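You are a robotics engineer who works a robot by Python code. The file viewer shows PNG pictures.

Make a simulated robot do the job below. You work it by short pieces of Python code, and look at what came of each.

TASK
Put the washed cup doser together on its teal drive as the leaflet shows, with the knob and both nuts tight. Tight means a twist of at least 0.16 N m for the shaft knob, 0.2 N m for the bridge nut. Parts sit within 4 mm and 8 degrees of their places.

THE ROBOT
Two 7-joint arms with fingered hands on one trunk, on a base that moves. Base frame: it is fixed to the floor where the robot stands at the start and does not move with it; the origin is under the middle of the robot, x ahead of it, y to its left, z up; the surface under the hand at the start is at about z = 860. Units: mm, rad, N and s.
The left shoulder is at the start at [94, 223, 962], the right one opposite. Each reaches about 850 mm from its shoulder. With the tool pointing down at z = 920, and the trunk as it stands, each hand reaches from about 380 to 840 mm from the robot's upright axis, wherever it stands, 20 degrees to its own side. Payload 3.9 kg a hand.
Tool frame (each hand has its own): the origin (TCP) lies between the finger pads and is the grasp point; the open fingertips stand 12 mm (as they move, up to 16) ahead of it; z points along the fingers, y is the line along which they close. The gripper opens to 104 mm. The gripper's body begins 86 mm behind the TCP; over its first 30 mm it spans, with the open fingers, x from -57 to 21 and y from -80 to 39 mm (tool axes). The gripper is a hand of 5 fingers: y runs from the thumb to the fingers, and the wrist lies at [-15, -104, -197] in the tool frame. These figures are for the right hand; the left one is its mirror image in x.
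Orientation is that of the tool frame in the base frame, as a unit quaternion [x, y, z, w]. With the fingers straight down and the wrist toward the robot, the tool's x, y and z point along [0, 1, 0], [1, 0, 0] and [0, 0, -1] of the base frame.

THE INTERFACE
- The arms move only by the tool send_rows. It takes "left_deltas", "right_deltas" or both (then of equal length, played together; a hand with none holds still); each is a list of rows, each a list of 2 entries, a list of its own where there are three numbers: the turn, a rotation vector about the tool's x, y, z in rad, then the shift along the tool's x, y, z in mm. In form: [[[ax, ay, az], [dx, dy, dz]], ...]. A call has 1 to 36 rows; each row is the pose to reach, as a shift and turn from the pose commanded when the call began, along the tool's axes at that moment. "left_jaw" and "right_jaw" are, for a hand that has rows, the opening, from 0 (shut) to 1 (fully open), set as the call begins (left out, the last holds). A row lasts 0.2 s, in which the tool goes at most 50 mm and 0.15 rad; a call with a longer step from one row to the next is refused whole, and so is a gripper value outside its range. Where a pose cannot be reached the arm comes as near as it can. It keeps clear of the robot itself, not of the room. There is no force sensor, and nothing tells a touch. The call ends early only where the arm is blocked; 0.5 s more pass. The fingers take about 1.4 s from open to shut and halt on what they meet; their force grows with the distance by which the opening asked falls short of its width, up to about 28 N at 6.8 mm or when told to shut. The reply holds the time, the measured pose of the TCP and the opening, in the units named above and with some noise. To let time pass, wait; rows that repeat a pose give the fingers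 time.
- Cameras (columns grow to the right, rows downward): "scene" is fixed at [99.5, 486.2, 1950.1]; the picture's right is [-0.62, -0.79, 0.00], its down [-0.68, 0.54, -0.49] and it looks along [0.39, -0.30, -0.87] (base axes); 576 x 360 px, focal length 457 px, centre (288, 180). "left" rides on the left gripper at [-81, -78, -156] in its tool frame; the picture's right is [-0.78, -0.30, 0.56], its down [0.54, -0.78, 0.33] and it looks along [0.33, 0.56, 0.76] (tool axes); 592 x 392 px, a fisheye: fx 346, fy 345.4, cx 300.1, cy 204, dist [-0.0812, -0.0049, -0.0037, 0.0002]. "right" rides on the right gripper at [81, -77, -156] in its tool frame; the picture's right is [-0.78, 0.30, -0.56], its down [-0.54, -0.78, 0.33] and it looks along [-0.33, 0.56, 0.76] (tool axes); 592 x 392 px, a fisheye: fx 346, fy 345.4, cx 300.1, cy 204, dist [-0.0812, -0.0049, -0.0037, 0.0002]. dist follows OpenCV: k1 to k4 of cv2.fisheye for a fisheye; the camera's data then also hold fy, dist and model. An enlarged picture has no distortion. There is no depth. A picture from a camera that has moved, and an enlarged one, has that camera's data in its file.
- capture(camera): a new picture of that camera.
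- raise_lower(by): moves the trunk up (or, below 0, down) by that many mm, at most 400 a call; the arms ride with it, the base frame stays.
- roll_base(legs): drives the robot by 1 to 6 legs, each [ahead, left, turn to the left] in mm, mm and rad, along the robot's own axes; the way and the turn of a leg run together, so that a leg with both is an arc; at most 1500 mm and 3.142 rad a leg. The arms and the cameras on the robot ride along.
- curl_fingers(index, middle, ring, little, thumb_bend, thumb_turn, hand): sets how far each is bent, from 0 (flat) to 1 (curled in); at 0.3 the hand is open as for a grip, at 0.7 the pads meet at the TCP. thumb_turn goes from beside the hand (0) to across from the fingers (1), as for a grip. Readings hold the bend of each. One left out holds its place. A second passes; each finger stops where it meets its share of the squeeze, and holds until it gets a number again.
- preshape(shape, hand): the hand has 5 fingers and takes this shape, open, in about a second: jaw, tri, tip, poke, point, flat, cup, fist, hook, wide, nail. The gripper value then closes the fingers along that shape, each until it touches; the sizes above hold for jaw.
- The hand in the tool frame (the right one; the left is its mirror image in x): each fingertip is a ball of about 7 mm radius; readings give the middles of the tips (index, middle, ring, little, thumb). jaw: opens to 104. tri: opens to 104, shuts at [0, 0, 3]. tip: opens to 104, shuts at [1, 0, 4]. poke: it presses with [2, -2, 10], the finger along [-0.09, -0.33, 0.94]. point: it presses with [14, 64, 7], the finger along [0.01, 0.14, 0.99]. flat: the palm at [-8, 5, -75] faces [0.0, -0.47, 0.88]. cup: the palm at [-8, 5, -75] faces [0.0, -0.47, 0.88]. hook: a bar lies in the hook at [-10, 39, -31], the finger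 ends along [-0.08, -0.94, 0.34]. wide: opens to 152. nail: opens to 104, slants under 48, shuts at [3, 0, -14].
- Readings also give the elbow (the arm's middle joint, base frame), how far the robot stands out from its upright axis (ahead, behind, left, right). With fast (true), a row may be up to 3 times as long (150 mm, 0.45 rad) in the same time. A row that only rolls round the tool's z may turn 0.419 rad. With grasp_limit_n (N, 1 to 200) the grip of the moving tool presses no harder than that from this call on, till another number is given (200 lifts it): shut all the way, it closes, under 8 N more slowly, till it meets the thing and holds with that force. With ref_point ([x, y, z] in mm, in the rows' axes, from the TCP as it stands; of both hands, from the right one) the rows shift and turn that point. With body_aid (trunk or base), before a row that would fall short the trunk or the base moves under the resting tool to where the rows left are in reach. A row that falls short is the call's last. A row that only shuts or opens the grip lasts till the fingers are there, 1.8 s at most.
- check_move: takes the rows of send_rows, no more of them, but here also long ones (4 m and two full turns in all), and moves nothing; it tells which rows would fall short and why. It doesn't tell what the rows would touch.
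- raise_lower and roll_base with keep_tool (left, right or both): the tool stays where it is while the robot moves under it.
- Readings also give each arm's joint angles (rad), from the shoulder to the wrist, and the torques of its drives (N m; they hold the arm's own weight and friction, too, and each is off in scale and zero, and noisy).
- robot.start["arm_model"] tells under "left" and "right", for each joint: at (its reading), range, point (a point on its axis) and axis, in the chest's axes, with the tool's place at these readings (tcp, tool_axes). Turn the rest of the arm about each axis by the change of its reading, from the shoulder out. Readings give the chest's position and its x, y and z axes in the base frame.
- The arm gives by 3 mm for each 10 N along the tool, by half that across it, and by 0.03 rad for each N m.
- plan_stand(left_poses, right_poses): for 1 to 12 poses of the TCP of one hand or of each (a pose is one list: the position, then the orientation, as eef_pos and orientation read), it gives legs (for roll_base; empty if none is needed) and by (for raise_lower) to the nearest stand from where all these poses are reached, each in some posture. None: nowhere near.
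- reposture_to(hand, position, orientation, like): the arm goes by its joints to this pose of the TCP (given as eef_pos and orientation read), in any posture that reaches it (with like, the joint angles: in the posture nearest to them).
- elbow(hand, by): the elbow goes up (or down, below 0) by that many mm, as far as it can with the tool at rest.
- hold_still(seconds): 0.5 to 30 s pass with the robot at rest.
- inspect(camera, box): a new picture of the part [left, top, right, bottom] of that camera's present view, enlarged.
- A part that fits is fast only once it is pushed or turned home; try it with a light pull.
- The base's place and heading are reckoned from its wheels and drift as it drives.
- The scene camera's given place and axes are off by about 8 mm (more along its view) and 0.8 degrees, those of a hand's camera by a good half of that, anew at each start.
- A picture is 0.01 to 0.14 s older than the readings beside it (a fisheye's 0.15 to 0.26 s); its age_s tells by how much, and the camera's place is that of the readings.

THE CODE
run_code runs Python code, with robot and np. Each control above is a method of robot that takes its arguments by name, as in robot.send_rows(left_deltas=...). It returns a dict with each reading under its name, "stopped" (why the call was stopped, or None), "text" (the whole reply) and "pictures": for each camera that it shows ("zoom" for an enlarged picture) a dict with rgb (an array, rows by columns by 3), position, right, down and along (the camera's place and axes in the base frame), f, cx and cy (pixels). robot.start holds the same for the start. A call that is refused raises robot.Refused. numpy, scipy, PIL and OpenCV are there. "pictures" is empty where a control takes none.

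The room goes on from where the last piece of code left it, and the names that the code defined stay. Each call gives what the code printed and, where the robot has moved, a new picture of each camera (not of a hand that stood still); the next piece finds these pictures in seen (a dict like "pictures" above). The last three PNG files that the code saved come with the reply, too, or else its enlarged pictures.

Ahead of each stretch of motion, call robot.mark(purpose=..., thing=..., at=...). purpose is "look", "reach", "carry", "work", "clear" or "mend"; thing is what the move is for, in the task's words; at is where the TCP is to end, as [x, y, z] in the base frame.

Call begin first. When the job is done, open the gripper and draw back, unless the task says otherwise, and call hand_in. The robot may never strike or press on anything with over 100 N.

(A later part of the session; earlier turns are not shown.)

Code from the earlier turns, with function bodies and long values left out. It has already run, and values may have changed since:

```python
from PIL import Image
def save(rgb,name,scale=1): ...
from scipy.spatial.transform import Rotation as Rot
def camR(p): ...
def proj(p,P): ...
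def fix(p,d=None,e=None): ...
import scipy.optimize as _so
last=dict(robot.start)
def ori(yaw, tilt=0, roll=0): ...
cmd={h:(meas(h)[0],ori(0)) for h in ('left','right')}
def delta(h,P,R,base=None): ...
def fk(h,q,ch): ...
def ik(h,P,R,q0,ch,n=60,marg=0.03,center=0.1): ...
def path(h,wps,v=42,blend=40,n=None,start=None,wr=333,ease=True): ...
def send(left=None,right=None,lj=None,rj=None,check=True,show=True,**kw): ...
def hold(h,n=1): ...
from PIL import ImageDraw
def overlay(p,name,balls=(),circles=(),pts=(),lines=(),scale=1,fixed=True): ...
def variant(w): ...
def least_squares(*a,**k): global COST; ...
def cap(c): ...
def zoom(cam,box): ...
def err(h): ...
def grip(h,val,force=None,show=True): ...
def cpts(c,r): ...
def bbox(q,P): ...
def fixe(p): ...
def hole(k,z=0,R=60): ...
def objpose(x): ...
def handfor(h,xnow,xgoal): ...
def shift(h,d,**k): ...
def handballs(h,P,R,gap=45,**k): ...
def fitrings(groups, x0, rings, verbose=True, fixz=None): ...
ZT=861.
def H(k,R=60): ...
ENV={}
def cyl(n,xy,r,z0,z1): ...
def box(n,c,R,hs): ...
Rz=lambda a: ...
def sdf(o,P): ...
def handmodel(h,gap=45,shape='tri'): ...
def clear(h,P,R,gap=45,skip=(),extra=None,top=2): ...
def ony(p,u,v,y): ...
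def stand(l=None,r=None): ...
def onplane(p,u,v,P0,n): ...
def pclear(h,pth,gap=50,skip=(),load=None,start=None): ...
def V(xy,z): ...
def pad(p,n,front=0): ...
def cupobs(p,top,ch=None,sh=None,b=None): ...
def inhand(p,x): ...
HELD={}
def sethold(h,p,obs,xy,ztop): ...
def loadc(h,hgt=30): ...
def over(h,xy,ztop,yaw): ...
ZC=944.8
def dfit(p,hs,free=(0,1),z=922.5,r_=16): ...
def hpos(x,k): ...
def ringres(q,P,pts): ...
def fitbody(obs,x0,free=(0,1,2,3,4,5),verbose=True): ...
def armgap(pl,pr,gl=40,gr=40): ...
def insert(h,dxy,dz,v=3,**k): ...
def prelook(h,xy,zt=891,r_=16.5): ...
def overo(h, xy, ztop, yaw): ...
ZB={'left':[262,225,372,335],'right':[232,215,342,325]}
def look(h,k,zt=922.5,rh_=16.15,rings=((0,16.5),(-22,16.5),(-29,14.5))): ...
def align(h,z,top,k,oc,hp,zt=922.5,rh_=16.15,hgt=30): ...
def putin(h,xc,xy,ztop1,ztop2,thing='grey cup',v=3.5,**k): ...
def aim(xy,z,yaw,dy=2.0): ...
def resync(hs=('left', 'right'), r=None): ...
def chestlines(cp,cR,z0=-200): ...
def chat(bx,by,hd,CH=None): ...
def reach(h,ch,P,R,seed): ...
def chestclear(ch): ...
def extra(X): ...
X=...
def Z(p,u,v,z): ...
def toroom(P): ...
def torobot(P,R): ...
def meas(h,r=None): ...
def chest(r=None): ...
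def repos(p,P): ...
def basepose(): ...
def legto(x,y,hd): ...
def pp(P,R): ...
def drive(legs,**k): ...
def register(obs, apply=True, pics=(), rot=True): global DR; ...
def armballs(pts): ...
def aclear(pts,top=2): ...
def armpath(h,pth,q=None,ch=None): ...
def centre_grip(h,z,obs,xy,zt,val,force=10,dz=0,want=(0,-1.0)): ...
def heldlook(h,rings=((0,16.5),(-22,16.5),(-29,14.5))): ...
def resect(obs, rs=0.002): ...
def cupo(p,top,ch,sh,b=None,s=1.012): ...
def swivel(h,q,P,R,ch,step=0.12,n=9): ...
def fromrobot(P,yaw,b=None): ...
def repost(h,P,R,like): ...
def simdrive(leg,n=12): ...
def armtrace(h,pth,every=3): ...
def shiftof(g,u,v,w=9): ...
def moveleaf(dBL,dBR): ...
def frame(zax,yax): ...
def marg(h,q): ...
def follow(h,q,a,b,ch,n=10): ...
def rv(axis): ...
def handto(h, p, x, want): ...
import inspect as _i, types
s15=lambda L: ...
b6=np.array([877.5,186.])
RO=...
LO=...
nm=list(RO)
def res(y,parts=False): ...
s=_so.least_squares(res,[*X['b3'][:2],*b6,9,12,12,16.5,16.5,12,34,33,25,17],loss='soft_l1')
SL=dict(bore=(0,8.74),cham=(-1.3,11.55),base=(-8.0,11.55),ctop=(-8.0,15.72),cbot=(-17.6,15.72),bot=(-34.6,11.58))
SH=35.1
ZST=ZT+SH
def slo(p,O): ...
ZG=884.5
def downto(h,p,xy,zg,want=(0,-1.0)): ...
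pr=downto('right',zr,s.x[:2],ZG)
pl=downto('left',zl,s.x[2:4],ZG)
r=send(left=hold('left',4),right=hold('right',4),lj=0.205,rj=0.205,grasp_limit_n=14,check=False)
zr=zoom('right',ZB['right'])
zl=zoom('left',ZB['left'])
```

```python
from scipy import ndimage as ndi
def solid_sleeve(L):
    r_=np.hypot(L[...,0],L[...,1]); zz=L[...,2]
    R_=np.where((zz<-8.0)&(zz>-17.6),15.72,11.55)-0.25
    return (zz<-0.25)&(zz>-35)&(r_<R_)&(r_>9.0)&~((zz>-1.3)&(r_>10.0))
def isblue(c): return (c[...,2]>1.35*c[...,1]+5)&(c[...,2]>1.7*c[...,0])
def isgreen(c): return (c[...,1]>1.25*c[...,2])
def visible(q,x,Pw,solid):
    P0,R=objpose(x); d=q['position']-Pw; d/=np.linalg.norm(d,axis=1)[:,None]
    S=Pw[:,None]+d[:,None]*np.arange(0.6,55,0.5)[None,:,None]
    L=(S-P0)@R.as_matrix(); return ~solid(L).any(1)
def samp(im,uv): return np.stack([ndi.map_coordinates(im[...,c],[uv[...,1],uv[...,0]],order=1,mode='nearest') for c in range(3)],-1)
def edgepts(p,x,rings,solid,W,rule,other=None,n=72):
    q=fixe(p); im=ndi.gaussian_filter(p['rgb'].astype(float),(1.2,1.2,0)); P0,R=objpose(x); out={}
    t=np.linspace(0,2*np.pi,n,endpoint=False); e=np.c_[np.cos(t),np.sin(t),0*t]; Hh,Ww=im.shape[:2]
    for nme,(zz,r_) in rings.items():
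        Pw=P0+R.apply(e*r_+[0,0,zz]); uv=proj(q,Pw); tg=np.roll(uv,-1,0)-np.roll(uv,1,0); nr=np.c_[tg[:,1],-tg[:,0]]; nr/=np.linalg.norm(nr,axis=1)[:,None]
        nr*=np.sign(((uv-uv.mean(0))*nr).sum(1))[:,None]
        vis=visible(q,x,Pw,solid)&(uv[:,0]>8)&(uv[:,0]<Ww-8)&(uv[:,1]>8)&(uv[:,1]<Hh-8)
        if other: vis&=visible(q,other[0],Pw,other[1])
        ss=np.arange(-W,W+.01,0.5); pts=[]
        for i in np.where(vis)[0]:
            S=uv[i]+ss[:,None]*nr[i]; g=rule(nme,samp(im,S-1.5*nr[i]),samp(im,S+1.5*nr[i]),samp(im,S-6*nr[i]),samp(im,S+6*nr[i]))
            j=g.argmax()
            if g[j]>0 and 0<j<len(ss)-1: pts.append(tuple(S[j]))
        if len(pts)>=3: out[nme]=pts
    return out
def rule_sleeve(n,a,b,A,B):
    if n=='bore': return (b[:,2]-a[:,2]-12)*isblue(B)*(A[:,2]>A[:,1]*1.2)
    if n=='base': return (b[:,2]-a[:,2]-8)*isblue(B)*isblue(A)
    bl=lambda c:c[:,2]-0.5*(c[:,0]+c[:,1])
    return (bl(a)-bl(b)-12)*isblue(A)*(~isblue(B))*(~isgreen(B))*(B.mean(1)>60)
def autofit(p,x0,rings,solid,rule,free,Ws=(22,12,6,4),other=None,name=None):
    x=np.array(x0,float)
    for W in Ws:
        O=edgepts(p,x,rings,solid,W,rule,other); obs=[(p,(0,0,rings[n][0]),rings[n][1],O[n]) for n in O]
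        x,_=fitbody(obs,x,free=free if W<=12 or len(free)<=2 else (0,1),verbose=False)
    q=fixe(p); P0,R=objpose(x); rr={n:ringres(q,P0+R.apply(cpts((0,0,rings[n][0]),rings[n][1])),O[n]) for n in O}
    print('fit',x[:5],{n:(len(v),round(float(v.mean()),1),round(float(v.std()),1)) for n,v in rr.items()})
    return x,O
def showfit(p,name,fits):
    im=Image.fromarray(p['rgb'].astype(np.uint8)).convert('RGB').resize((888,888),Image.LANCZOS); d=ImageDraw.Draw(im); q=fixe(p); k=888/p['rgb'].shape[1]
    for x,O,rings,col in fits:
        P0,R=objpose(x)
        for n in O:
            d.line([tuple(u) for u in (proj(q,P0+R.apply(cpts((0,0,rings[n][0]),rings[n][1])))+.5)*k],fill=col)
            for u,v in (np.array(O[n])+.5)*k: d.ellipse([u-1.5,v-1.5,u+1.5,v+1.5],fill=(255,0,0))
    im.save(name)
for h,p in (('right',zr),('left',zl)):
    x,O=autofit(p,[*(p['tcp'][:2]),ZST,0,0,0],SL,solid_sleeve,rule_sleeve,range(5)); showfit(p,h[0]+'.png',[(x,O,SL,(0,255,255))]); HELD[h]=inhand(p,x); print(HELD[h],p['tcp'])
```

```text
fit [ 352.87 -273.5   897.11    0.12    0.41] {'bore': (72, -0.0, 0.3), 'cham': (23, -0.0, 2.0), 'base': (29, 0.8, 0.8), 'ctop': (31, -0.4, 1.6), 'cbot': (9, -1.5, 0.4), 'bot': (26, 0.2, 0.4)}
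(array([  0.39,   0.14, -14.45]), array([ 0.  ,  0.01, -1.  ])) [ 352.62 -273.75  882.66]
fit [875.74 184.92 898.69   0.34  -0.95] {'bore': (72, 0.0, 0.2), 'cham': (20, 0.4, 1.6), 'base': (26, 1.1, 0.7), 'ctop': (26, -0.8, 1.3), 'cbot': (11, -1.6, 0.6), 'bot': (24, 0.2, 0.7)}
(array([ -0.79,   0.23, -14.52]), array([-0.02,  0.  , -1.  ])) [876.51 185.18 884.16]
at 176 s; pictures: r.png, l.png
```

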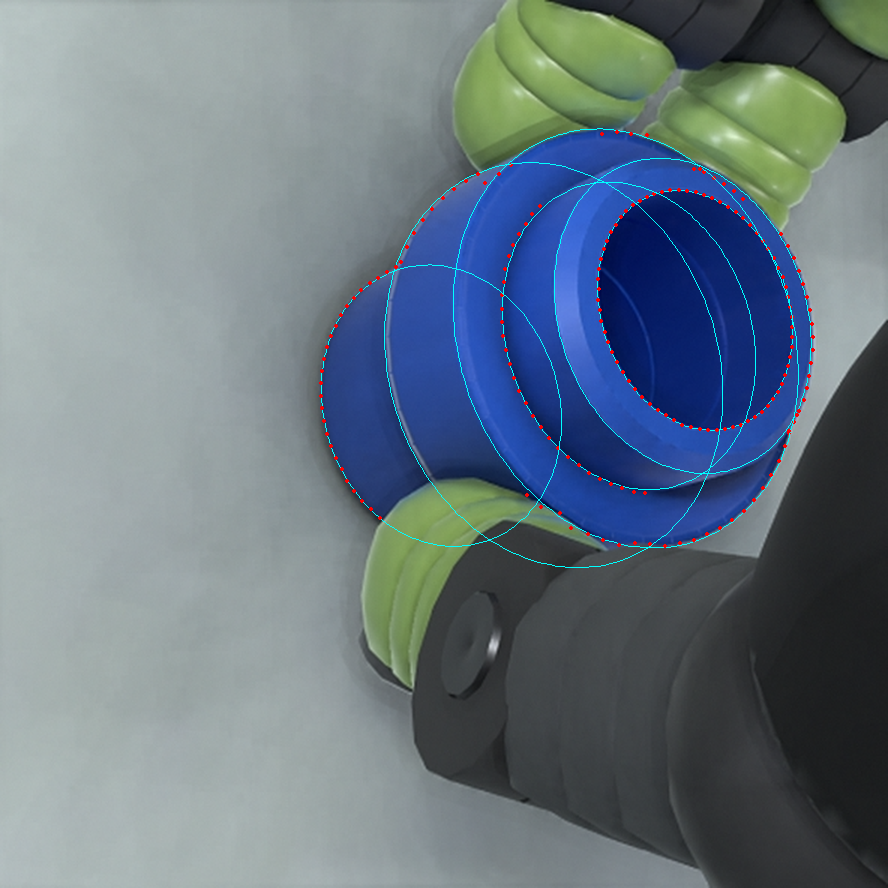

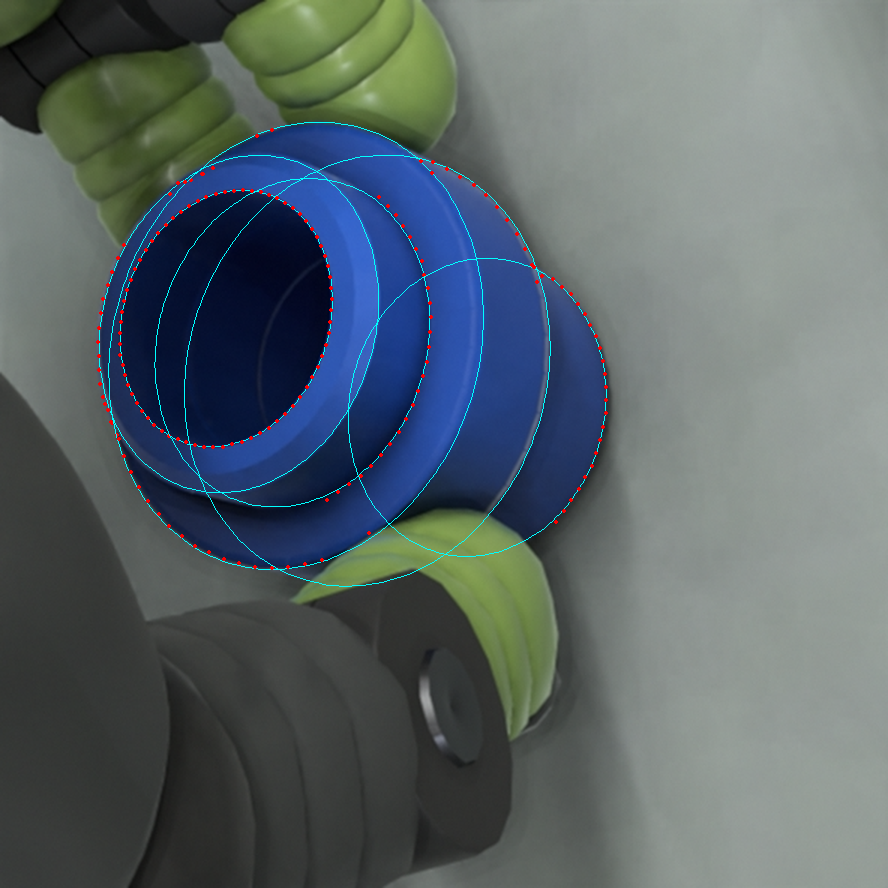

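```python
SL={n:(a*1.01,b*1.01) for n,(a,b) in SL.items()}; SH=35.45; ZST=ZT+SH
for h,p in (('right',zr),('left',zl)):
    x,O=autofit(p,[*(p['tcp'][:2]),ZST,0,0,0],SL,solid_sleeve,rule_sleeve,range(5)); HELD[h]=inhand(p,x); print(HELD[h])
del ENV['b3'],ENV['b6']
def loads(h): return np.array([[*(HELD[h][0]+[0,0,d]),r_] for d,r_ in ((13,16),(25,13))])
ZH=ZC+4+SH
w=overo('right',H(3),ZH,-20); p0,R0=cmd['right']
pr=path('right',[(p0+[0,0,70],R0),(V((335,-215),1010),ori(-15)),(V((340,-120),1010),ori(-15)),(w[0]+[0,0,25],w[1]),w],blend=30,v=38)
pclear('right',pr,28,skip=('table','c3'),load=loads('right')); armtrace('right',pr,3); print(clear('right',*w,46,skip=('c3',),top=3))
p0,R0=cmd['left']
pl=path('left',[(p0+[0,0,45],R0),(V((880,262),935),ori(-90)),(V((868,315),1010),ori(-86)),(V((835,360),1062),ori(-70)),(V((650,365),1065),ori(-65)),(V((625,250),1066),ori(-62))],blend=35)
pclear('left',pl,28,skip=('table',),load=loads('left')); armtrace('left',pl,2); armgap(pl,pr)
```

```text
fit [ 353.27 -274.61  895.68    0.11    0.43] {'bore': (72, -0.0, 0.3), 'cham': (22, 0.1, 1.9), 'base': (29, 0.8, 0.8), 'ctop': (32, -0.4, 1.6), 'cbot': (10, -1.5, 0.5), 'bot': (26, 0.2, 0.5)}
(array([ -0.45,   0.97, -13.02]), array([ 0.  ,  0.01, -1.  ]))
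fit [876.55 184.19 897.26   0.35  -0.94] {'bore': (72, 0.0, 0.3), 'cham': (20, 0.4, 1.5), 'base': (26, 1.1, 0.7), 'ctop': (26, -0.7, 1.3), 'cbot': (13, -1.6, 0.8), 'bot': (24, 0.2, 0.7)}
(array([  0.02,   0.96, -13.1 ]), array([-0.02,  0.  , -1.  ]))
right 11 rows, clear [(19.6, 'postR', 6), (19.6, 'shaft', 10), (22.2, 'studR', 6), (23.8, 'disc', 10)]
0 [ 353. -270.  898.] [ 1.8  0.9 -1.6  2.   1.2 -1.   0.7] 0 [ -51. -254. 1094.] [(130, 'studR')]
3 [ 343. -239.  986.] [ 1.9  0.9 -1.5  2.   1.5 -1.2  0.5] 0 [ -57. -250. 1129.] [(179, 'studR')]
6 [ 340. -137. 1010.] [ 2.   0.9 -1.5  2.2  1.5 -1.2  0.8] 0 [ -37. -249. 1155.] [(197, 'studR')]
9 [360. -73. 979.] [ 2.   0.7 -1.5  2.3  1.3 -1.3  1.2] 0 [  26. -250. 1168.] [(185, 'studR')]
10 [360. -72. 971.] [ 2.   0.7 -1.5  2.4  1.3 -1.3  1.2] 0 [  27. -251. 1164.] [(181, 'shaft')]
[(18.0, 'shaft'), (19.1, 'c4'), (22.8, 'hub')]
left 17 rows, clear [(21.6, 'leaf', 1), (23.3, 'wall', 0), (29.6, 'b5', 0), (48.5, 'funnel', 7)]
0 [877. 186. 898.] [-0.9  1.7  1.   1.3  2.2 -1.1 -0.9] 0 [ 662.  487. 1105.] [(27, 'wall')]
2 [879. 233. 933.] [-0.8  1.6  1.   1.3  2.1 -1.3 -0.9] 0 [ 649.  512. 1095.] [(30, 'wall')]
4 [873. 293. 979.] [-0.6  1.5  1.1  1.3  1.9 -1.5 -0.9] 0 [ 633.  535. 1076.] [(45, 'wall')]
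6 [ 852.  337. 1035.] [-0.5  1.4  1.3  1.4  1.8 -1.7 -0.7] 0 [ 621.  549. 1059.] [(88, 'wall')]
8 [ 794.  361. 1063.] [-0.4  1.3  1.5  1.7  1.7 -1.9 -0.4] 0 [ 604.  563. 1027.] [(104, 'lidknob')]
10 [ 715.  363. 1064.] [-0.5  1.2  1.6  2.   1.8 -2.  -0.1] 0 [583. 576. 999.] [(82, 'lidknob')]
12 [ 646.  342. 1065.] [-0.6  1.2  1.8  2.2  1.9 -2.   0.1] 0 [ 569.  588. 1000.] [(81, 'lidknob')]
14 [ 630.  275. 1066.] [-0.6  1.3  1.7  2.3  1.9 -1.8  0.4] 0 [ 595.  574. 1035.] [(107, 'lidknob')]
16 [ 625.  250. 1066.] [-0.6  1.4  1.7  2.3  1.8 -1.8  0.5] 0 [ 607.  565. 1051.] [(120, 'lidknob')]
hands apart (292, 16) 17
at 176 s; pictures: none, as the robot has not moved
```

```python
robot.mark(purpose='carry',thing='blue sleeves',at=pr[-1][0].tolist())
r=send(left=pl,right=pr)
CR=dict(out=(-0.3,16.45*1.012),ch=(0,13.8*1.012),bore=(-1.3,12.5*1.012))
def slook(h,k):
    z=zoom(h,ZB[h]); top=z['tcp']+z['Rt'].apply(HELD[h][0]); ax=z['Rt'].apply(HELD[h][1]); rv_=np.degrees(np.cross([0,0,1.],ax))
    x,O=autofit(z,[*top,rv_[0],rv_[1],0],SL,solid_sleeve,rule_sleeve,range(5)); print('in hand',inhand(z,x))
    return z,x,O
z,xs,Os=slook('right',3)
zw=zoom('right',[130,110,400,380]); save(zw['rgb'],'b.png'); save(z['rgb'],'a.png',scale=1.5)
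zl=zoom('left',ZB['left']); save(zl['rgb'],'c.png')
```

```text
clock 179.4 stopped None base [166.2, 240.9, -0.906] chest [173.2, 235.4, 1082.2]
left [ 624.6   250.18 1068.6 ] err [-0.4   0.18  2.6 ] [-0.03  0.11 -0.23] gap 25.5 q [-0.79  1.38  1.86  2.33  1.87 -1.73  0.47]
right [359.32 -73.05 969.8 ] err [-0.83 -0.75 -1.42] [-0.09  0.15  0.15] gap 27.2 q [ 2.    0.67 -1.51  2.35  1.31 -1.31  1.21]
fit [358.91 -75.47 983.32   0.38  -0.12] {'bore': (72, 0.0, 0.2), 'cham': (23, 0.4, 1.5), 'base': (29, 1.0, 1.0), 'ctop': (28, -0.7, 1.2), 'cbot': (10, -1.9, 0.5), 'bot': (24, 0.2, 0.3)}
in hand (array([ -0.97,   1.05, -13.  ]), array([-0.  ,  0.01, -1.  ]))
at 179 s; pictures: scene, right, left, b.png, a.png, c.png
```

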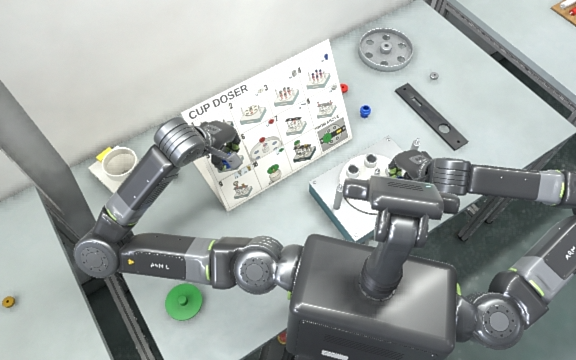

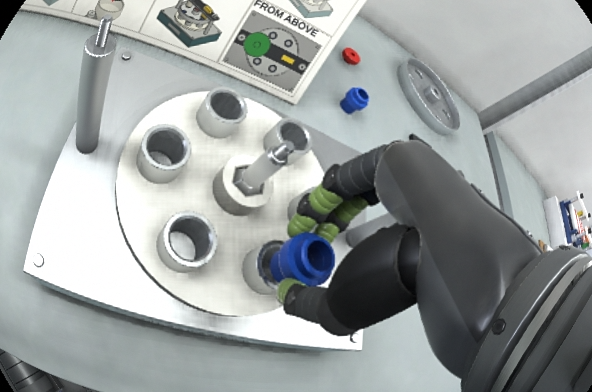

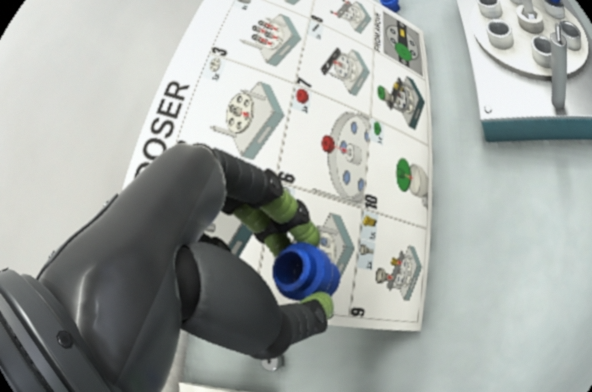

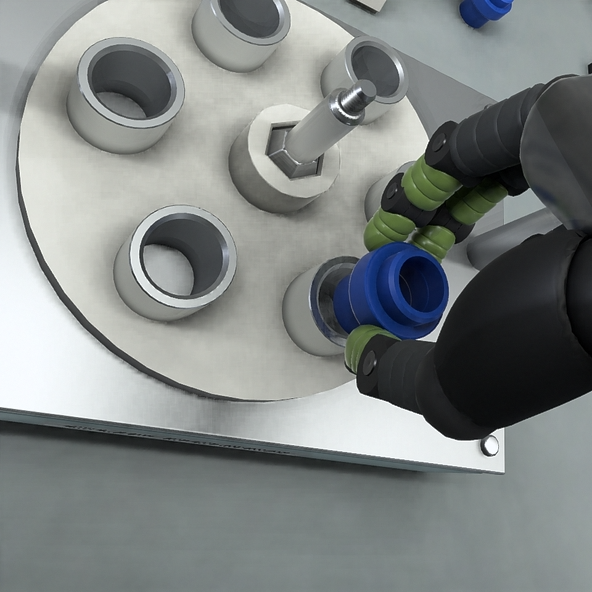

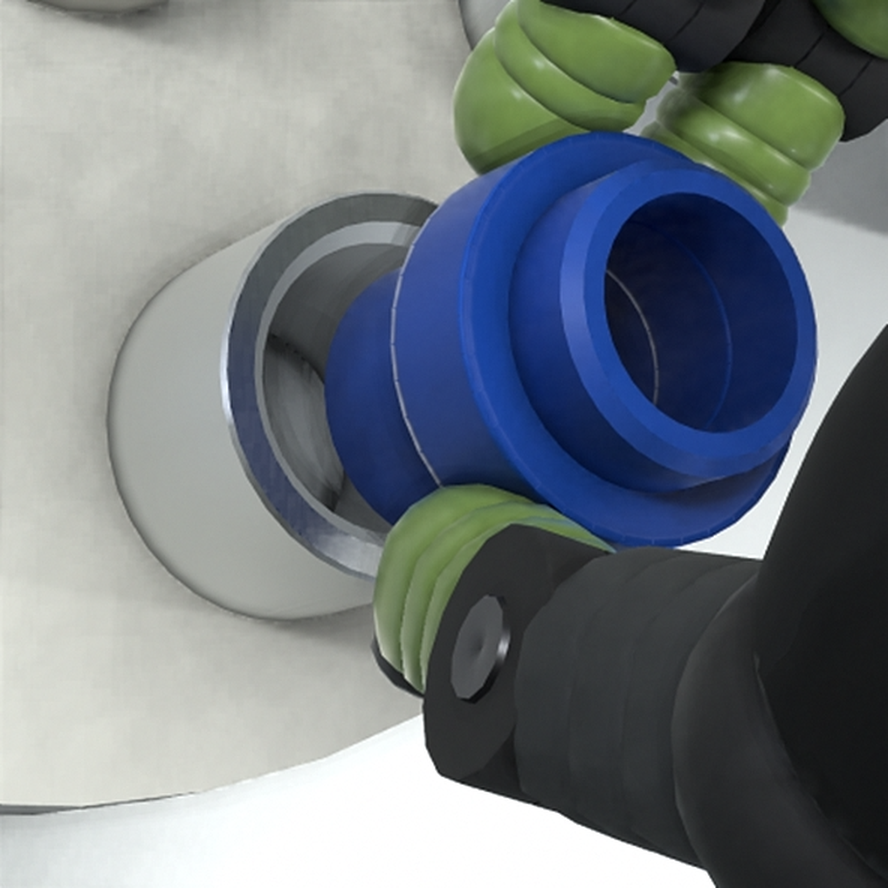

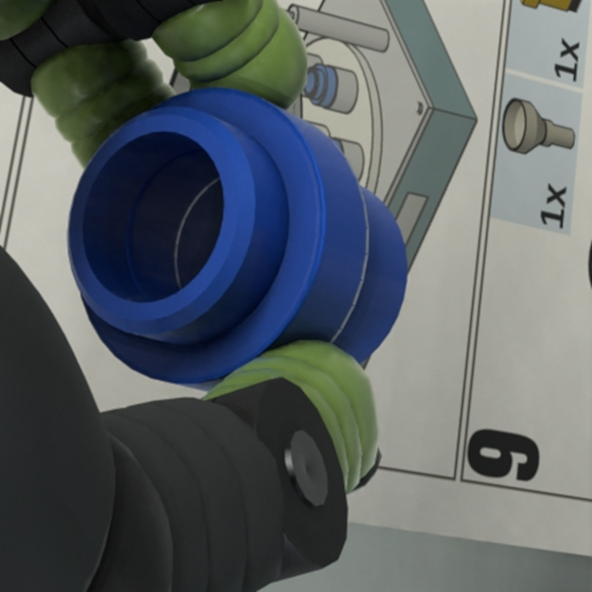

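```python
def solid_cup(L):
    r_=np.hypot(L[...,0],L[...,1]); zz=L[...,2]
    return (zz<-0.35)&(zz>-22.3)&(r_<16.3)&(r_>np.where(zz>-1.3,14.1+zz*0.9,12.9))
def rule_cup(n,a,b,A,B):
    ok=(~isblue(A))&(~isblue(B))&(~isgreen(A))&(~isgreen(B))
    return (np.abs(a-b).mean(1)-5)*ok
CR=dict(out=(-0.3,16.45*1.012),ch=(0,13.8*1.012),sh=(-22,16.5*1.012))
def salign(h,k,z,xs,name='a.png',zt=None):
    xs,Os=autofit(z,xs,SL,solid_sleeve,rule_sleeve,range(5),Ws=(22,12,6,4))
    xk,Ok=autofit(z,[*(H(k) if zt is None else zt[:2]),ZC,0,0,0],CR,solid_cup,rule_cup,(0,1),Ws=(16,9,5,3),other=(xs,solid_sleeve))
    x3,_=fitbody([(z,(0,0,CR[n][0]),CR[n][1],Ok[n]) for n in Ok],xk,free=(0,1,2),verbose=False)
    showfit(z,name,[(xs,{n:Os[n] for n in ('bore','bot') if n in Os},SL,(0,255,255)),(xk,Ok,CR,(255,0,255))])
    b=xs[:3]+objpose(xs)[1].apply([0,0,-SH]); print('bottom',b,'cup',xk[:2],'corr',xk[:2]-b[:2],'gap',(b[2]-ZC).round(1),'| cup by size',x3[:3],'corr',x3[:2]-b[:2]); return xs,xk,b
CT=lambda k:(V(H(k),ZC-0.3),16.65)
off=resect([(zw,X['sNR'],(489,444)),(zw,X['shaft'],(367,88)),(zw,CT(2),[129,237,205,308]),(zw,CT(1),[77,185,37,128])])
xs[:3]+=off
xs,xk,b=salign('right',3,z,xs)
```

```text
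camera offset [-0.47 -0.3  -0.1 ] [-0.07  0.05  0.19] [[0, -1], [0, -2], [0, 0, 0, 1], [0, 0, 1, 1]]
fit [358.68 -75.76 983.32   0.31  -0.07] {'bore': (72, 0.0, 0.2), 'cham': (23, 0.3, 1.5), 'base': (29, 1.0, 0.8), 'ctop': (27, -0.7, 1.0), 'cbot': (10, -1.9, 0.6), 'bot': (24, 0.2, 0.3)}
fit [360.65 -73.32 944.8    0.     0.  ] {'out': (35, -0.6, 1.3), 'ch': (37, 0.1, 0.8), 'sh': (35, 0.3, 1.4)}
bottom [358.72 -75.57 947.87] cup [360.65 -73.32] corr [1.92 2.25] gap 3.1 | cup by size [360.6  -73.24 944.97] corr [1.87 2.33]
at 179 s; pictures: a.png
```

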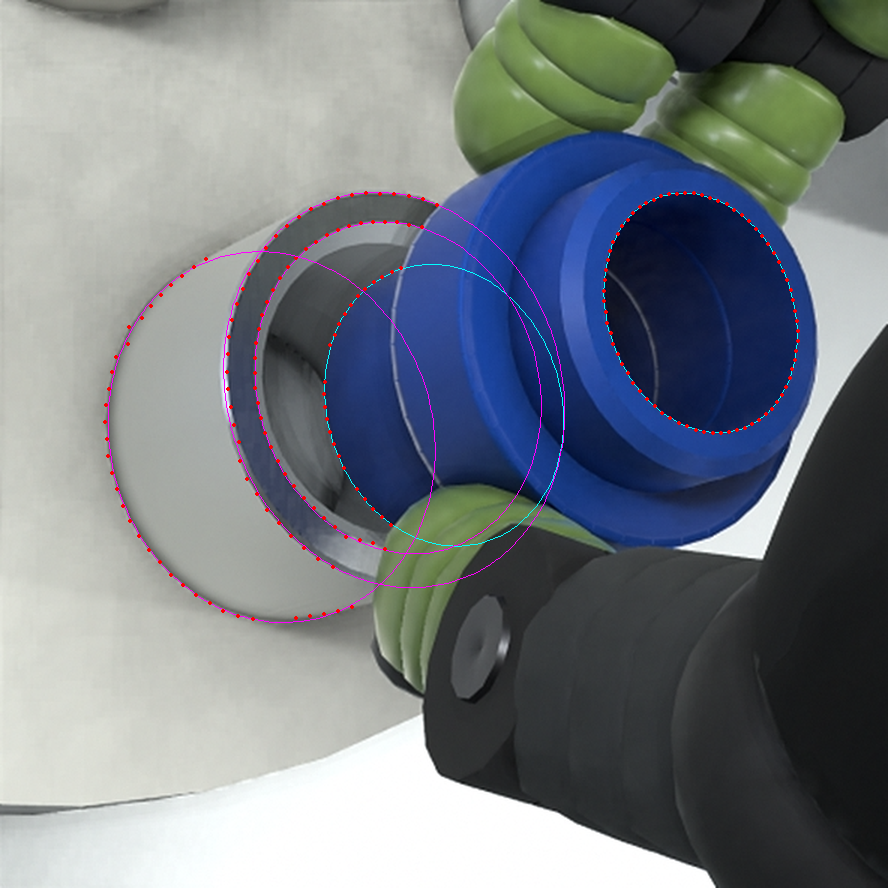

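```python
def sput(h,xs,xy,depth=7,v=4,over=0.0,**k):
    b=xs[:3]+objpose(xs)[1].apply([0,0,-SH]); c=np.array(xy[:2])-b[:2]; xy=np.array(xy[:2])+c/max(np.linalg.norm(c),1)*over
    return putin(h,xs,xy,max(min(xs[2],ZC+SH+3),ZC+SH+2),ZC+SH-depth,thing='blue sleeve',v=v,**k)
r=sput('right',xs,xk,over=0.4)
z,xs,Os=slook('right',3); xs,xk,b=salign('right',3,z,xs)
```

```text
clock 180.6 stopped None base [166.2, 240.9, -0.906] chest [173.3, 235.6, 1082.2]
left [ 624.5   250.48 1068.8 ] err [-0.5   0.48  2.8 ] [-0.14  0.08 -0.23] gap 25.6 q [-0.79  1.38  1.86  2.33  1.87 -1.73  0.47]
right [361.74 -71.17 962.  ] err [-0.62 -1.55  0.87] [ 0.32  0.14 -0.01] gap 27.2 q [ 1.98  0.66 -1.53  2.36  1.27 -1.31  1.23]
Traceback (most recent call last):
  File "code178", line 5, in <module>
    z,xs,Os=slook('right',3); xs,xk,b=salign('right',3,z,xs)
            ~~~~~^^^^^^^^^^^
  File "code176", line 5, in slook
    z=zoom(h,ZB[h]); top=z['tcp']+z['Rt'].apply(HELD[h][0]); ax=z['Rt'].apply(HELD[h][1]); rv_=np.degrees(np.cross([0,0,1.],ax))
  File "code33", line 14, in zoom
    return repos(p,last.get(cam+'_eef_pos'))
  File "code96", line 18, in repos
    Rt=Rot.from_matrix(camR(p))*CT[p['cam']].inv()
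                                ~~^^^^^^^^^^
TypeError: 'function' object is not subscriptable
at 181 s; pictures: scene, right, 468_zoom.png
```

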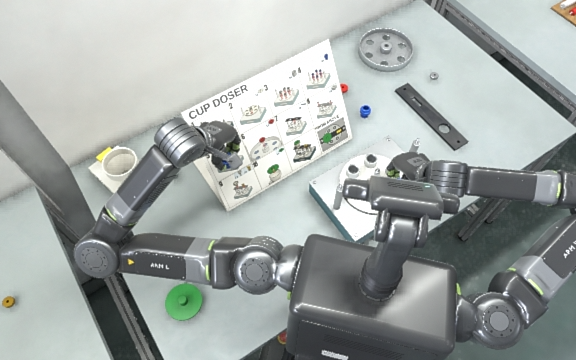

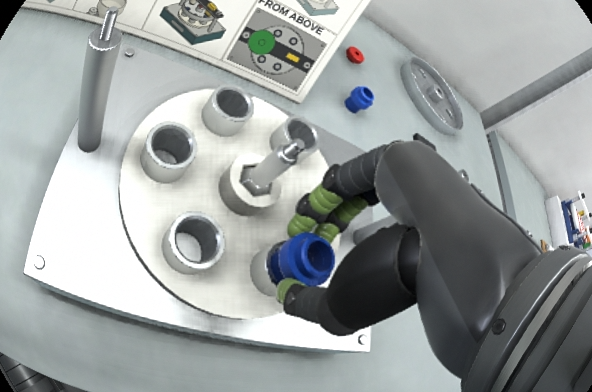

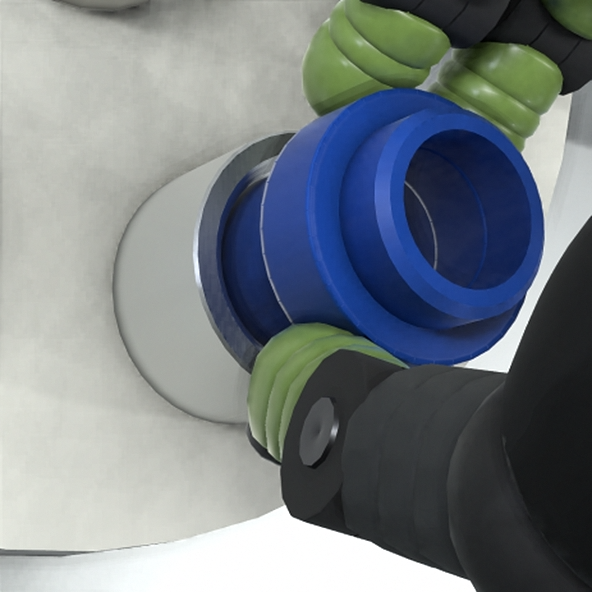

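```python
CT={'right':zr['Rt'].inv()*Rot.from_matrix(camR(zr)),'left':zl['Rt'].inv()*Rot.from_matrix(camR(zl))}
print({k:v.as_matrix().T for k,v in CT.items()})
import builtins
def gl(code):
    s_=set(code.co_names)
    for c in code.co_consts:
        if hasattr(c,'co_names'): s_|=gl(c)
    return s_
used=set()
for n,v in list(globals().items()):
    if isinstance(v,types.FunctionType) and v.__globals__ is globals(): used|={a for a in gl(v.__code__) if a in globals() and not isinstance(globals()[a],(types.FunctionType,types.ModuleType))}
print(sorted(used))
cuptop=lambda k:(V(H(k),ZC-0.3),16.65)
z,xs,Os=slook('right',3)
```

```text
{'right': array([[-0.78,  0.3 , -0.56],
       [-0.54, -0.78,  0.33],
       [-0.33,  0.56,  0.76]]), 'left': array([[-0.78, -0.3 ,  0.56],
       [ 0.54, -0.78,  0.33],
       [ 0.33,  0.56,  0.76]])}
['AMn', 'ANG', 'BOX', 'C', 'CAMS', 'CH1', 'COST', 'CR', 'CT', 'DR', 'ENV', 'HELD', 'KNOWN', 'LEAF0', 'LO', 'MOUNT', 'OBS', 'POSE_E', 'RD', 'READ', 'RO', 'Rot', 'SH', 'SL', 'T', 'TT', 'X', 'ZB', 'ZC', 'ZT', 'cal', 'cmd', 'g0', 'last', 'nm', 'rng', 'robot', 'roll', 'x', 'zl', 'zr']
fit [362.02 -72.82 975.75   1.    -0.1 ] {'bore': (72, 0.0, 0.3), 'cham': (24, 0.3, 1.6), 'base': (28, 0.9, 0.8), 'ctop': (28, -0.8, 1.5), 'cbot': (9, -1.7, 0.7), 'bot': (6, 1.0, 2.4)}
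in hand (array([ -1.05,   0.97, -13.  ]), array([-0.01,  0.01, -1.  ]))
at 181 s; pictures: 470_zoom.png
```

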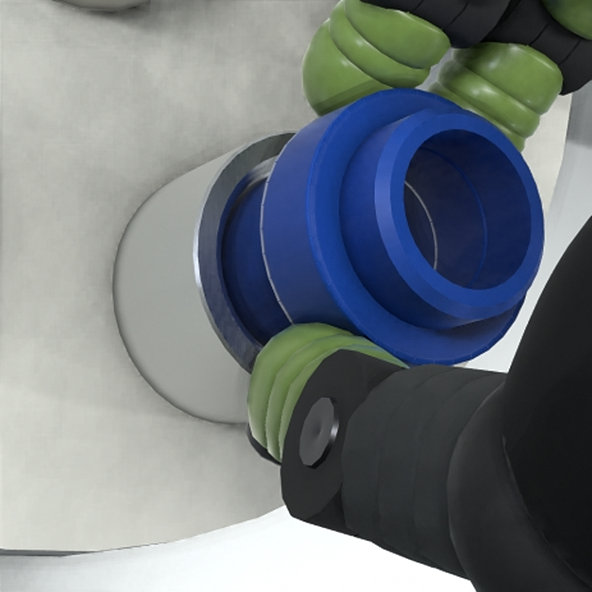

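```python
def seated(k): cyl(f's{k}',H(k),12,ZC,ZC+18); cyl(f'sc{k}',H(k),16,ZC,ZC+10)
seated(3)
p0,R0=cmd['right']
pr=hold('right',2)+path('right',[(p0+[0,0,50],R0),(V((335,-170),1062),ori(-22)),(V((320,-300),1075),ori(-25))],blend=35)
pclear('right',pr,44,skip=('s3','sc3','c3'))
zl=zoom('left',ZB['left']); top=zl['tcp']+zl['Rt'].apply(HELD['left'][0]); x,O=autofit(zl,[*top,0,0,0],SL,solid_sleeve,rule_sleeve,range(5)); HELD['left']=inhand(zl,x); print(HELD['left'])
w=overo('left',H(4),ZH,-55)
pl=path('left',[(V((600,120),1066),ori(-60)),(V((470,-80),1050),ori(-56)),(w[0]+[0,0,30],w[1]),w],blend=40,v=40)
pl=hold('left',2)+pl
pclear('left',pl,26,skip=('c4',),load=loads('left')); armtrace('left',pl,3); armgap(pl,pr); print(clear('left',*w,44,skip=('c4',),top=3))
save(zl['rgb'],'a.png')
```

```text
right 12 rows, clear [(11.8, 'c4', 0), (13.0, 'hub', 0), (13.8, 'shaft', 0), (27.1, 'studR', 5)]
fit [ 624.5   250.09 1080.74    1.3    -1.23] {'bore': (71, 0.1, 0.2), 'cham': (14, 1.0, 0.5), 'base': (23, 1.0, 0.5), 'ctop': (28, -0.9, 1.4), 'cbot': (13, -1.2, 1.0), 'bot': (25, 0.2, 0.6)}
(array([ -0.27,   0.45, -12.83]), array([-0.03,  0.01, -1.  ]))
left 17 rows, clear [(13.1, 'postR', 16), (19.1, 'studR', 16), (21.7, 'sc3', 16), (24.4, 's3', 16)]
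0 [ 625.  250. 1066.] [-0.8  1.4  1.9  2.3  1.9 -1.7  0.5] 0 [ 603.  570. 1056.] [(122, 'lidknob')]
3 [ 617.  211. 1066.] [-0.8  1.5  1.8  2.3  1.8 -1.7  0.6] 0 [ 625.  547. 1080.] [(135, 'b1')]
6 [ 587.  101. 1064.] [-0.9  1.9  1.7  2.3  1.6 -1.6  1. ] 0 [ 673.  447. 1143.] [(119, 'leaf')]
9 [ 526.    5. 1057.] [-0.9  2.3  1.7  2.2  1.5 -1.6  1.3] 0 [ 677.  325. 1192.] [(59, 'leaf')]
12 [ 458.  -83. 1039.] [-0.8  2.5  1.5  2.   1.5 -1.4  1.6] 64 [ 647.  261. 1232.] [(96, 'leaf')]
15 [ 410. -107.  979.] [-1.1  2.5  1.6  2.2  1.3 -1.5  1.7] 91 [ 666.  237. 1173.] [(43, 'leaf')]
16 [ 410. -107.  971.] [-1.1  2.5  1.6  2.2  1.3 -1.5  1.7] 92 [ 667.  235. 1167.] [(39, 'leaf')]
hands apart (89, 13) 17
[(11.5, 'postR'), (15.3, 'sc3'), (15.5, 's3')]
at 181 s; pictures: a.png
```

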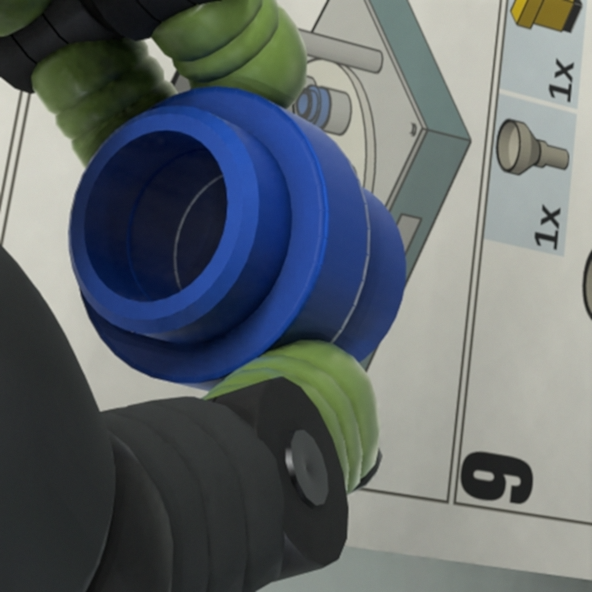

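```python
print(robot.check_move(left_deltas=[delta('left',*x_) for x_ in pl])['text'])
def trace(h,pth,q,every=2,ch=None):
    ch=ch or chest(); q=np.array(q)
    for i,(P,R) in enumerate(pth):
        q,e,pts=ik(h,P,R,q,ch,n=14,center=0.0)
        if i%every==0 or i==len(pth)-1: print(i,P.round(),q.round(1),round(e),pts[3].round(),aclear(pts,1))
    return q
```

```text
left hand would fall short: row 13, 14, 15, 16, 17 (row 13: joint 2 at its end (1 is at the shoulder); short by 32.0 mm and 0.0 rad; another posture of the arm reaches the last pose; with body_aid the robot looks for a place from which the rows are in reach)
left fingertips at the last pose, as now bent (base frame): [[418.0, -126.0, 968.0], [433.0, -115.0, 968.0], [434.0, -85.0, 1037.0], [443.0, -77.0, 1041.0], [402.0, -88.0, 969.0]]
at 181 s; pictures: scene
```

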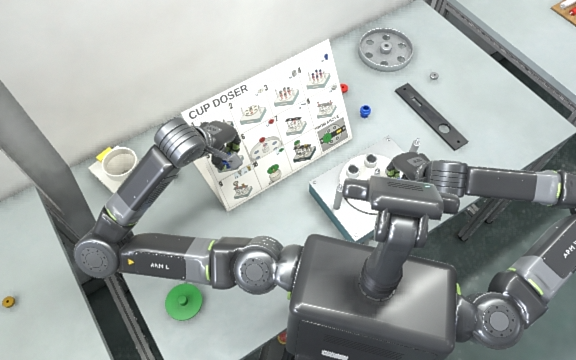

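```python
ch=chest(); q0=np.array(last['left_joint angles'])
for q,pts in sorted(swivel('left',q0,*cmd['left'],ch,step=0.1,n=12),key=lambda a:a[1][3][2]):
    qq=q.copy(); worst=0; jump=0; cl=999
    for P,R in pl:
        q2,e,pp_=ik('left',P,R,qq,ch,n=14,center=0.0); worst=max(worst,e); jump=max(jump,np.abs(q2-qq).max()); qq=q2; cl=min(cl,aclear(pp_,1)[0][0])
    print(q.round(2),pts[3].round(),'->',qq.round(1),pp_[3].round(),round(worst),round(jump,2),cl)
```

```text
[ 0.35  1.32  0.86  2.33  1.79 -1.98  0.53] [ 640.  516. 1016.] -> [-1.1  2.5  1.6  2.2  1.3 -1.5  1.7] [ 667.  235. 1167.] 132 0.46 39
[ 0.32  1.33  0.89  2.33  1.79 -1.97  0.53] [ 639.  519. 1017.] -> [-1.1  2.5  1.6  2.2  1.3 -1.5  1.7] [ 667.  235. 1167.] 132 0.46 39
[ 0.17  1.35  1.01  2.33  1.8  -1.92  0.52] [ 633.  529. 1023.] -> [-1.1  2.5  1.6  2.2  1.3 -1.5  1.7] [ 667.  235. 1167.] 132 0.46 39
[ 0.02  1.37  1.14  2.33  1.81 -1.88  0.51] [ 628.  538. 1029.] -> [-1.1  2.5  1.6  2.2  1.2 -1.4  1.6] [ 667.  235. 1165.] 137 0.62 38
[-0.13  1.38  1.26  2.33  1.82 -1.85  0.5 ] [ 623.  545. 1034.] -> [-1.1  2.5  1.6  2.2  1.3 -1.5  1.7] [ 667.  235. 1167.] 131 0.55 39
[-0.27  1.39  1.39  2.33  1.83 -1.82  0.49] [ 619.  551. 1039.] -> [-0.8  2.5  1.3  2.2  1.3 -1.2  1.8] [ 649.  260. 1229.] 135 0.37 44
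[-0.42  1.39  1.53  2.33  1.84 -1.8   0.49] [ 615.  557. 1044.] -> [-0.8  2.5  1.3  2.2  1.3 -1.2  1.8] [ 649.  260. 1229.] 133 0.37 44
[-0.57  1.39  1.66  2.33  1.85 -1.77  0.48] [ 610.  562. 1049.] -> [-1.1  2.5  1.6  2.1  1.3 -1.6  1.8] [ 667.  235. 1166.] 131 0.15 39
[-0.72  1.38  1.79  2.33  1.85 -1.74  0.47] [ 606.  567. 1054.] -> [-0.8  2.5  1.3  2.2  1.3 -1.2  1.8] [ 649.  260. 1229.] 134 0.37 44
[-0.87  1.38  1.92  2.33  1.86 -1.71  0.46] [ 601.  573. 1059.] -> [-0.8  2.5  1.3  2.2  1.3 -1.2  1.8] [ 649.  260. 1229.] 133 0.37 44
[-1.02  1.36  2.05  2.33  1.87 -1.68  0.45] [ 595.  579. 1065.] -> [-1.1  2.5  1.6  2.1  1.3 -1.6  1.8] [ 667.  235. 1166.] 131 0.22 30
[-1.12  1.35  2.14  2.33  1.88 -1.65  0.44] [ 591.  583. 1071.] -> [-1.1  2.5  1.6  2.2  1.3 -1.5  1.7] [ 667.  235. 1167.] 130 0.18 27
at 181 s; pictures: none, as the robot has not moved
```

```python
def jsim(h,qa,qb,ch,load=None,gap=28,n=16):
    Ps=[]; best=(999,); 
    for t in np.linspace(0,1,n):
        p_,T_,pts,axs=fk(h,qa+(qb-qa)*t,ch); R_=Rot.from_matrix(T_); Ps.append(p_)
        ex=None if load is None else (p_+R_.apply(load[:,:3]),load[:,3])
        best=min(best,clear(h,p_,R_,gap,(),ex,top=1)[0],aclear(pts,1)[0])
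    Ps=np.array(Ps); a,b_=Ps[0],Ps[-1]; u=(b_-a)/max(np.linalg.norm(b_-a),1e-6); t=np.clip((Ps-a)@u,0,np.linalg.norm(b_-a))
    return best,round(float(np.linalg.norm(Ps-a-t[:,None]*u,axis=1).max())),round(float(min(a[2],b_[2])-Ps[:,2].min())),Ps[n//2].round()
for P in ([615,200,1066],[605,150,1066],[590,100,1066],[540,30,1066]):
    R=ori(-60); q1,e,pts=ik('left',np.array(P,float),R,[1.9,1.3,-1.2,2.3,1.7,-1.6,0.8],ch,n=40,center=0)
    for q,pts in sorted(swivel('left',q1,np.array(P,float),R,ch,step=0.15,n=8),key=lambda a:a[0][0])[::2]:
        qq=q.copy(); worst=0
        for P2,R2 in path('left',[(V((470,-80),1050),ori(-56)),w],start=(np.array(P,float),R)):
            qq,e,pp_=ik('left',P2,R2,qq,ch,n=14,center=0.0); worst=max(worst,e)
        print(P,q.round(2),jsim('left',q0,q,ch,loads('left')),'->',qq.round(1),round(worst))
```

```text
[615, 200, 1066] [ 0.78  2.42 -0.27  2.35  2.24 -0.83  0.26] ((56.6, 'leaf'), 96, 17, array([ 540.,  141., 1053.])) -> [-0.9  2.5  1.3  2.1  1.4 -1.3  1.9] 141
[615, 200, 1066] [ 0.9   2.08 -0.19  2.35  1.99 -1.15  0.49] ((56.6, 'leaf'), 57, 0, array([ 574.,  160., 1068.])) -> [-0.9  2.5  1.3  2.1  1.4 -1.3  1.9] 141
[615, 200, 1066] [ 1.1   1.75 -0.21  2.35  1.84 -1.49  0.62] ((56.6, 'leaf'), 22, 0, array([ 599.,  187., 1069.])) -> [-0.9  2.5  1.3  2.1  1.4 -1.3  1.9] 141
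[615, 200, 1066] [ 1.49  1.63 -0.53  2.35  1.8  -1.62  0.65] ((56.6, 'leaf'), 13, 1, array([ 604.,  195., 1068.])) -> [ 1.7  0.3 -1.2  2.1  1.  -1.9  1.5] 0
[615, 200, 1066] [ 1.93  1.61 -0.95  2.35  1.79 -1.65  0.66] ((56.3, 'leaf'), 14, 2, array([ 603.,  194., 1068.])) -> [ 1.8  0.3 -1.4  2.1  1.1 -1.7  1.6] 0
[615, 200, 1066] [ 2.35  1.6  -1.37  2.35  1.78 -1.67  0.66] ((56.2, 'leaf'), 16, 2, array([ 602.,  192., 1069.])) -> [ 2.1  0.3 -1.6  2.1  1.3 -1.5  1.7] 0
[615, 200, 1066] [ 2.78  1.6  -1.79  2.35  1.78 -1.68  0.66] ((56.2, 'leaf'), 17, 2, array([ 601.,  191., 1071.])) -> [ 2.4  0.3 -1.9  2.1  1.4 -1.2  1.8] 0
[605, 150, 1066] [ 1.33  1.18 -0.27  2.33  1.6  -1.96  0.83] ((30.2, 'leaf'), 26, 24, array([ 624.,  212., 1042.])) -> [ 1.7  0.3 -1.2  2.1  1.  -1.9  1.5] 0
[605, 150, 1066] [ 1.63  1.36 -0.66  2.33  1.66 -1.75  0.81] ((44.7, 'leaf'), 14, 13, array([ 612.,  189., 1054.])) -> [ 1.7  0.3 -1.2  2.1  1.  -1.9  1.6] 0
[605, 150, 1066] [ 2.02  1.42 -1.1   2.33  1.7  -1.65  0.8 ] ((49.7, 'leaf'), 11, 9, array([ 603.,  175., 1058.])) -> [ 1.9  0.3 -1.5  2.1  1.2 -1.7  1.7] 0
[605, 150, 1066] [ 2.43  1.43 -1.53  2.33  1.72 -1.59  0.79] ((51.7, 'leaf'), 14, 8, array([ 595.,  165., 1060.])) -> [ 2.2  0.3 -1.7  2.1  1.3 -1.4  1.8] 0
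[605, 150, 1066] [ 2.84  1.42 -1.97  2.33  1.74 -1.53  0.79] ((52.2, 'leaf'), 23, 8, array([ 586.,  154., 1062.])) -> [ 2.5  0.2 -2.   2.1  1.5 -1.1  1.8] 0
[590, 100, 1066] [ 1.5   1.02 -0.51  2.29  1.49 -1.98  0.93] ((13.7, 'leaf'), 41, 37, array([ 627.,  194., 1029.])) -> [ 1.7  0.3 -1.2  2.1  1.  -1.9  1.5] 0
[590, 100, 1066] [ 1.72  1.16 -0.8   2.29  1.56 -1.8   0.94] ((27.0, 'leaf'), 28, 25, array([ 615.,  174., 1041.])) -> [ 1.7  0.3 -1.3  2.1  1.  -1.9  1.6] 0
[590, 100, 1066] [ 2.09  1.24 -1.23  2.29  1.62 -1.63  0.93] ((37.7, 'leaf'), 19, 18, array([ 600.,  153., 1050.])) -> [ 2.   0.3 -1.5  2.1  1.2 -1.6  1.7] 0
[590, 100, 1066] [ 2.47  1.26 -1.66  2.29  1.67 -1.5   0.93] ((43.2, 'leaf'), 22, 15, array([ 584.,  135., 1055.])) -> [ 2.2  0.3 -1.8  2.1  1.3 -1.3  1.8] 0
[590, 100, 1066] [ 2.86  1.22 -2.09  2.29  1.72 -1.36  0.91] ((45.7, 'leaf'), 46, 13, array([ 562.,  114., 1059.])) -> [ 2.5  0.2 -2.   2.1  1.5 -1.1  1.8] 0
[540, 30, 1066] [ 1.69  0.78 -0.79  2.24  1.39 -1.98  1.13] ((-27, 'leaf'), 61, 53, array([ 620.,  161., 1013.])) -> [ 1.6  0.3 -1.2  2.1  1.  -1.9  1.5] 0
[540, 30, 1066] [ 1.99  0.92 -1.17  2.24  1.5  -1.72  1.16] ((14.9, 'leaf'), 41, 34, array([ 598.,  132., 1035.])) -> [ 1.9  0.3 -1.4  2.1  1.2 -1.7  1.7] 0
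[540, 30, 1066] [ 2.35  0.96 -1.58  2.24  1.6  -1.49  1.17] ((27.2, 'leaf'), 29, 23, array([ 571.,  104., 1052.])) -> [ 2.2  0.3 -1.7  2.1  1.3 -1.4  1.8] 0
[540, 30, 1066] [ 2.7   0.91 -1.99  2.24  1.69 -1.26  1.15] ((34.8, 'leaf'), 60, 17, array([ 534.,   77., 1066.])) -> [ 2.5  0.2 -2.   2.1  1.5 -1.1  1.8] 0
[540, 30, 1066] [ 2.93  0.82 -2.26  2.24  1.78 -1.08  1.12] ((30, 'leaf'), 100, 15, array([ 498.,   59., 1077.])) -> [ 2.7  0.1 -2.2  2.1  1.6 -0.9  1.8] 0
at 181 s; pictures: none, as the robot has not moved
```

```python
robot.mark(purpose='carry',thing='blue sleeve',at=w[0].tolist())
r=repost('left',np.array([605,150,1066.]),ori(-60),[2.2,1.42,-1.3,2.33,1.7,-1.62,0.8])
zl=zoom('left',ZB['left']); top=zl['tcp']+zl['Rt'].apply(HELD['left'][0]); x,O=autofit(zl,[*top,0,0,0],SL,solid_sleeve,rule_sleeve,range(5)); HELD['left']=inhand(zl,x); print(HELD['left'])
w=overo('left',H(4),ZH,-55)
pl=hold('left',3)+path('left',[(V((470,-80),1050),ori(-56)),(w[0]+[0,0,30],w[1]),w],blend=40,v=36)
pclear('left',pl,26,skip=('c4',),load=loads('left')); armtrace('left',pl,3); armgap(pl,pr)
print(robot.check_move(left_deltas=[delta('left',*x_) for x_ in pl])['text']); save(zl['rgb'],'a.png')
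```

```text
Traceback (most recent call last):
  File "code184", line 2, in <module>
    r=repost('left',np.array([605,150,1066.]),ori(-60),[2.2,1.42,-1.3,2.33,1.7,-1.62,0.8])
  File "code118", line 11, in repost
    Pr,Rr=torobot(P,R); r=robot.reposture_to(hand=h,position=Pr.tolist(),orientation=Rr.as_quat().tolist(),like=list(map(float,like))); cmd[h]=(np.array(P,float),R); return upd(r)
                          ~~~~~~~~~~~~~~~~~~^^^^^^^^^^^^^^^^^^^^^^^^^^^^^^^^^^^^^^^^^^^^^^^^^^^^^^^^^^^^^^^^^^^^^^^^^^^^^^^^^^^^^^^^^^
Refused: it found no way there; nothing moved
at 181 s; pictures: scene
```

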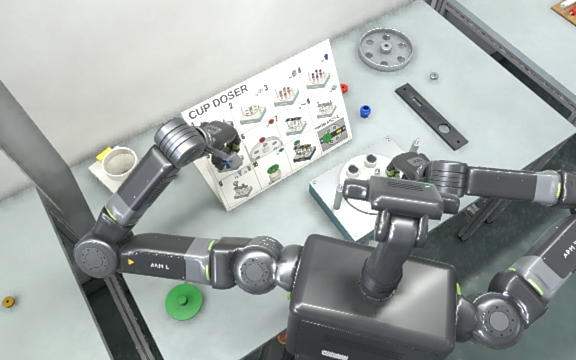

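```python
cands=[]
for P,yaw in (([605,150,1075],-60),([590,100,1075],-60),([595,150,1090],-60),([615,200,1066],-60),([560,60,1085],-60),([600,200,1090],-60)):
    P=np.array(P,float); R=ori(yaw)
    q1,e,pts=ik('left',P,R,[2.2,1.4,-1.3,2.3,1.7,-1.6,0.8],ch,n=40,center=0)
    sw=swivel('left',q1,P,R,ch,step=0.1,n=8)
    for j1 in (2.2,1.8):
        q=min(sw,key=lambda a:abs(a[0][0]-j1))[0]; js=jsim('left',q0,q,ch,loads('left'))
        if js[0][0]>35: cands.append((P,R,q,js))
done=False
for P,R,q,js in cands:
    try:
        r=repost('left',P,R,q); print('OK',P,q,js); done=True; break
    except robot.Refused as ex: print(P,q.round(2),js,ex)
```

```text
[ 605.  150. 1075.] [ 2.14  1.41 -1.19  2.31  1.72 -1.66  0.8 ] ((50.0, 'leaf'), 14, 9, array([ 601.,  173., 1062.])) it found no way there; nothing moved
[ 605.  150. 1075.] [ 1.74  1.36 -0.76  2.31  1.68 -1.75  0.81] ((45.8, 'leaf'), 15, 11, array([ 610.,  187., 1058.])) it found no way there; nothing moved
[ 590.  100. 1075.] [ 2.18  1.23 -1.3   2.27  1.65 -1.62  0.93] ((39.0, 'leaf'), 20, 17, array([ 598.,  151., 1054.])) it found no way there; nothing moved
[ 595.  150. 1090.] [ 2.19  1.37 -1.19  2.3   1.75 -1.7   0.84] ((50.6, 'leaf'), 18, 7, array([ 597.,  174., 1067.])) it found no way there; nothing moved
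[ 595.  150. 1090.] [ 1.81  1.3  -0.75  2.3   1.72 -1.81  0.86] ((46.2, 'leaf'), 19, 10, array([ 607.,  189., 1062.])) it found no way there; nothing moved
[ 615.  200. 1066.] [ 2.19  1.6  -1.21  2.35  1.78 -1.66  0.66] ((56.2, 'leaf'), 15, 2, array([ 602.,  193., 1069.])) it found no way there; nothing moved
clock 185.8 stopped None base [166.3, 240.9, -0.906] chest [175.3, 234.6, 1078.3]
left [ 614.07  198.86 1066.9 ] err [-0.93 -1.14  0.9 ] [-0.06  0.22 -0.09] gap 25.6 q [ 1.45  1.62 -0.46  2.34  1.81 -1.64  0.66]
right [362.14 -70.97 962.4 ] err [-0.22 -1.35  1.27] [ 0.19 -0.08  0.15] gap 26.9 q [ 2.    0.66 -1.52  2.36  1.29 -1.31  1.23]
OK [ 615.  200. 1066.] [ 1.76  1.61 -0.79  2.35  1.79 -1.64  0.65] ((56.4, 'leaf'), 14, 2, array([ 604.,  194., 1068.]))
at 186 s; pictures: scene, left
```

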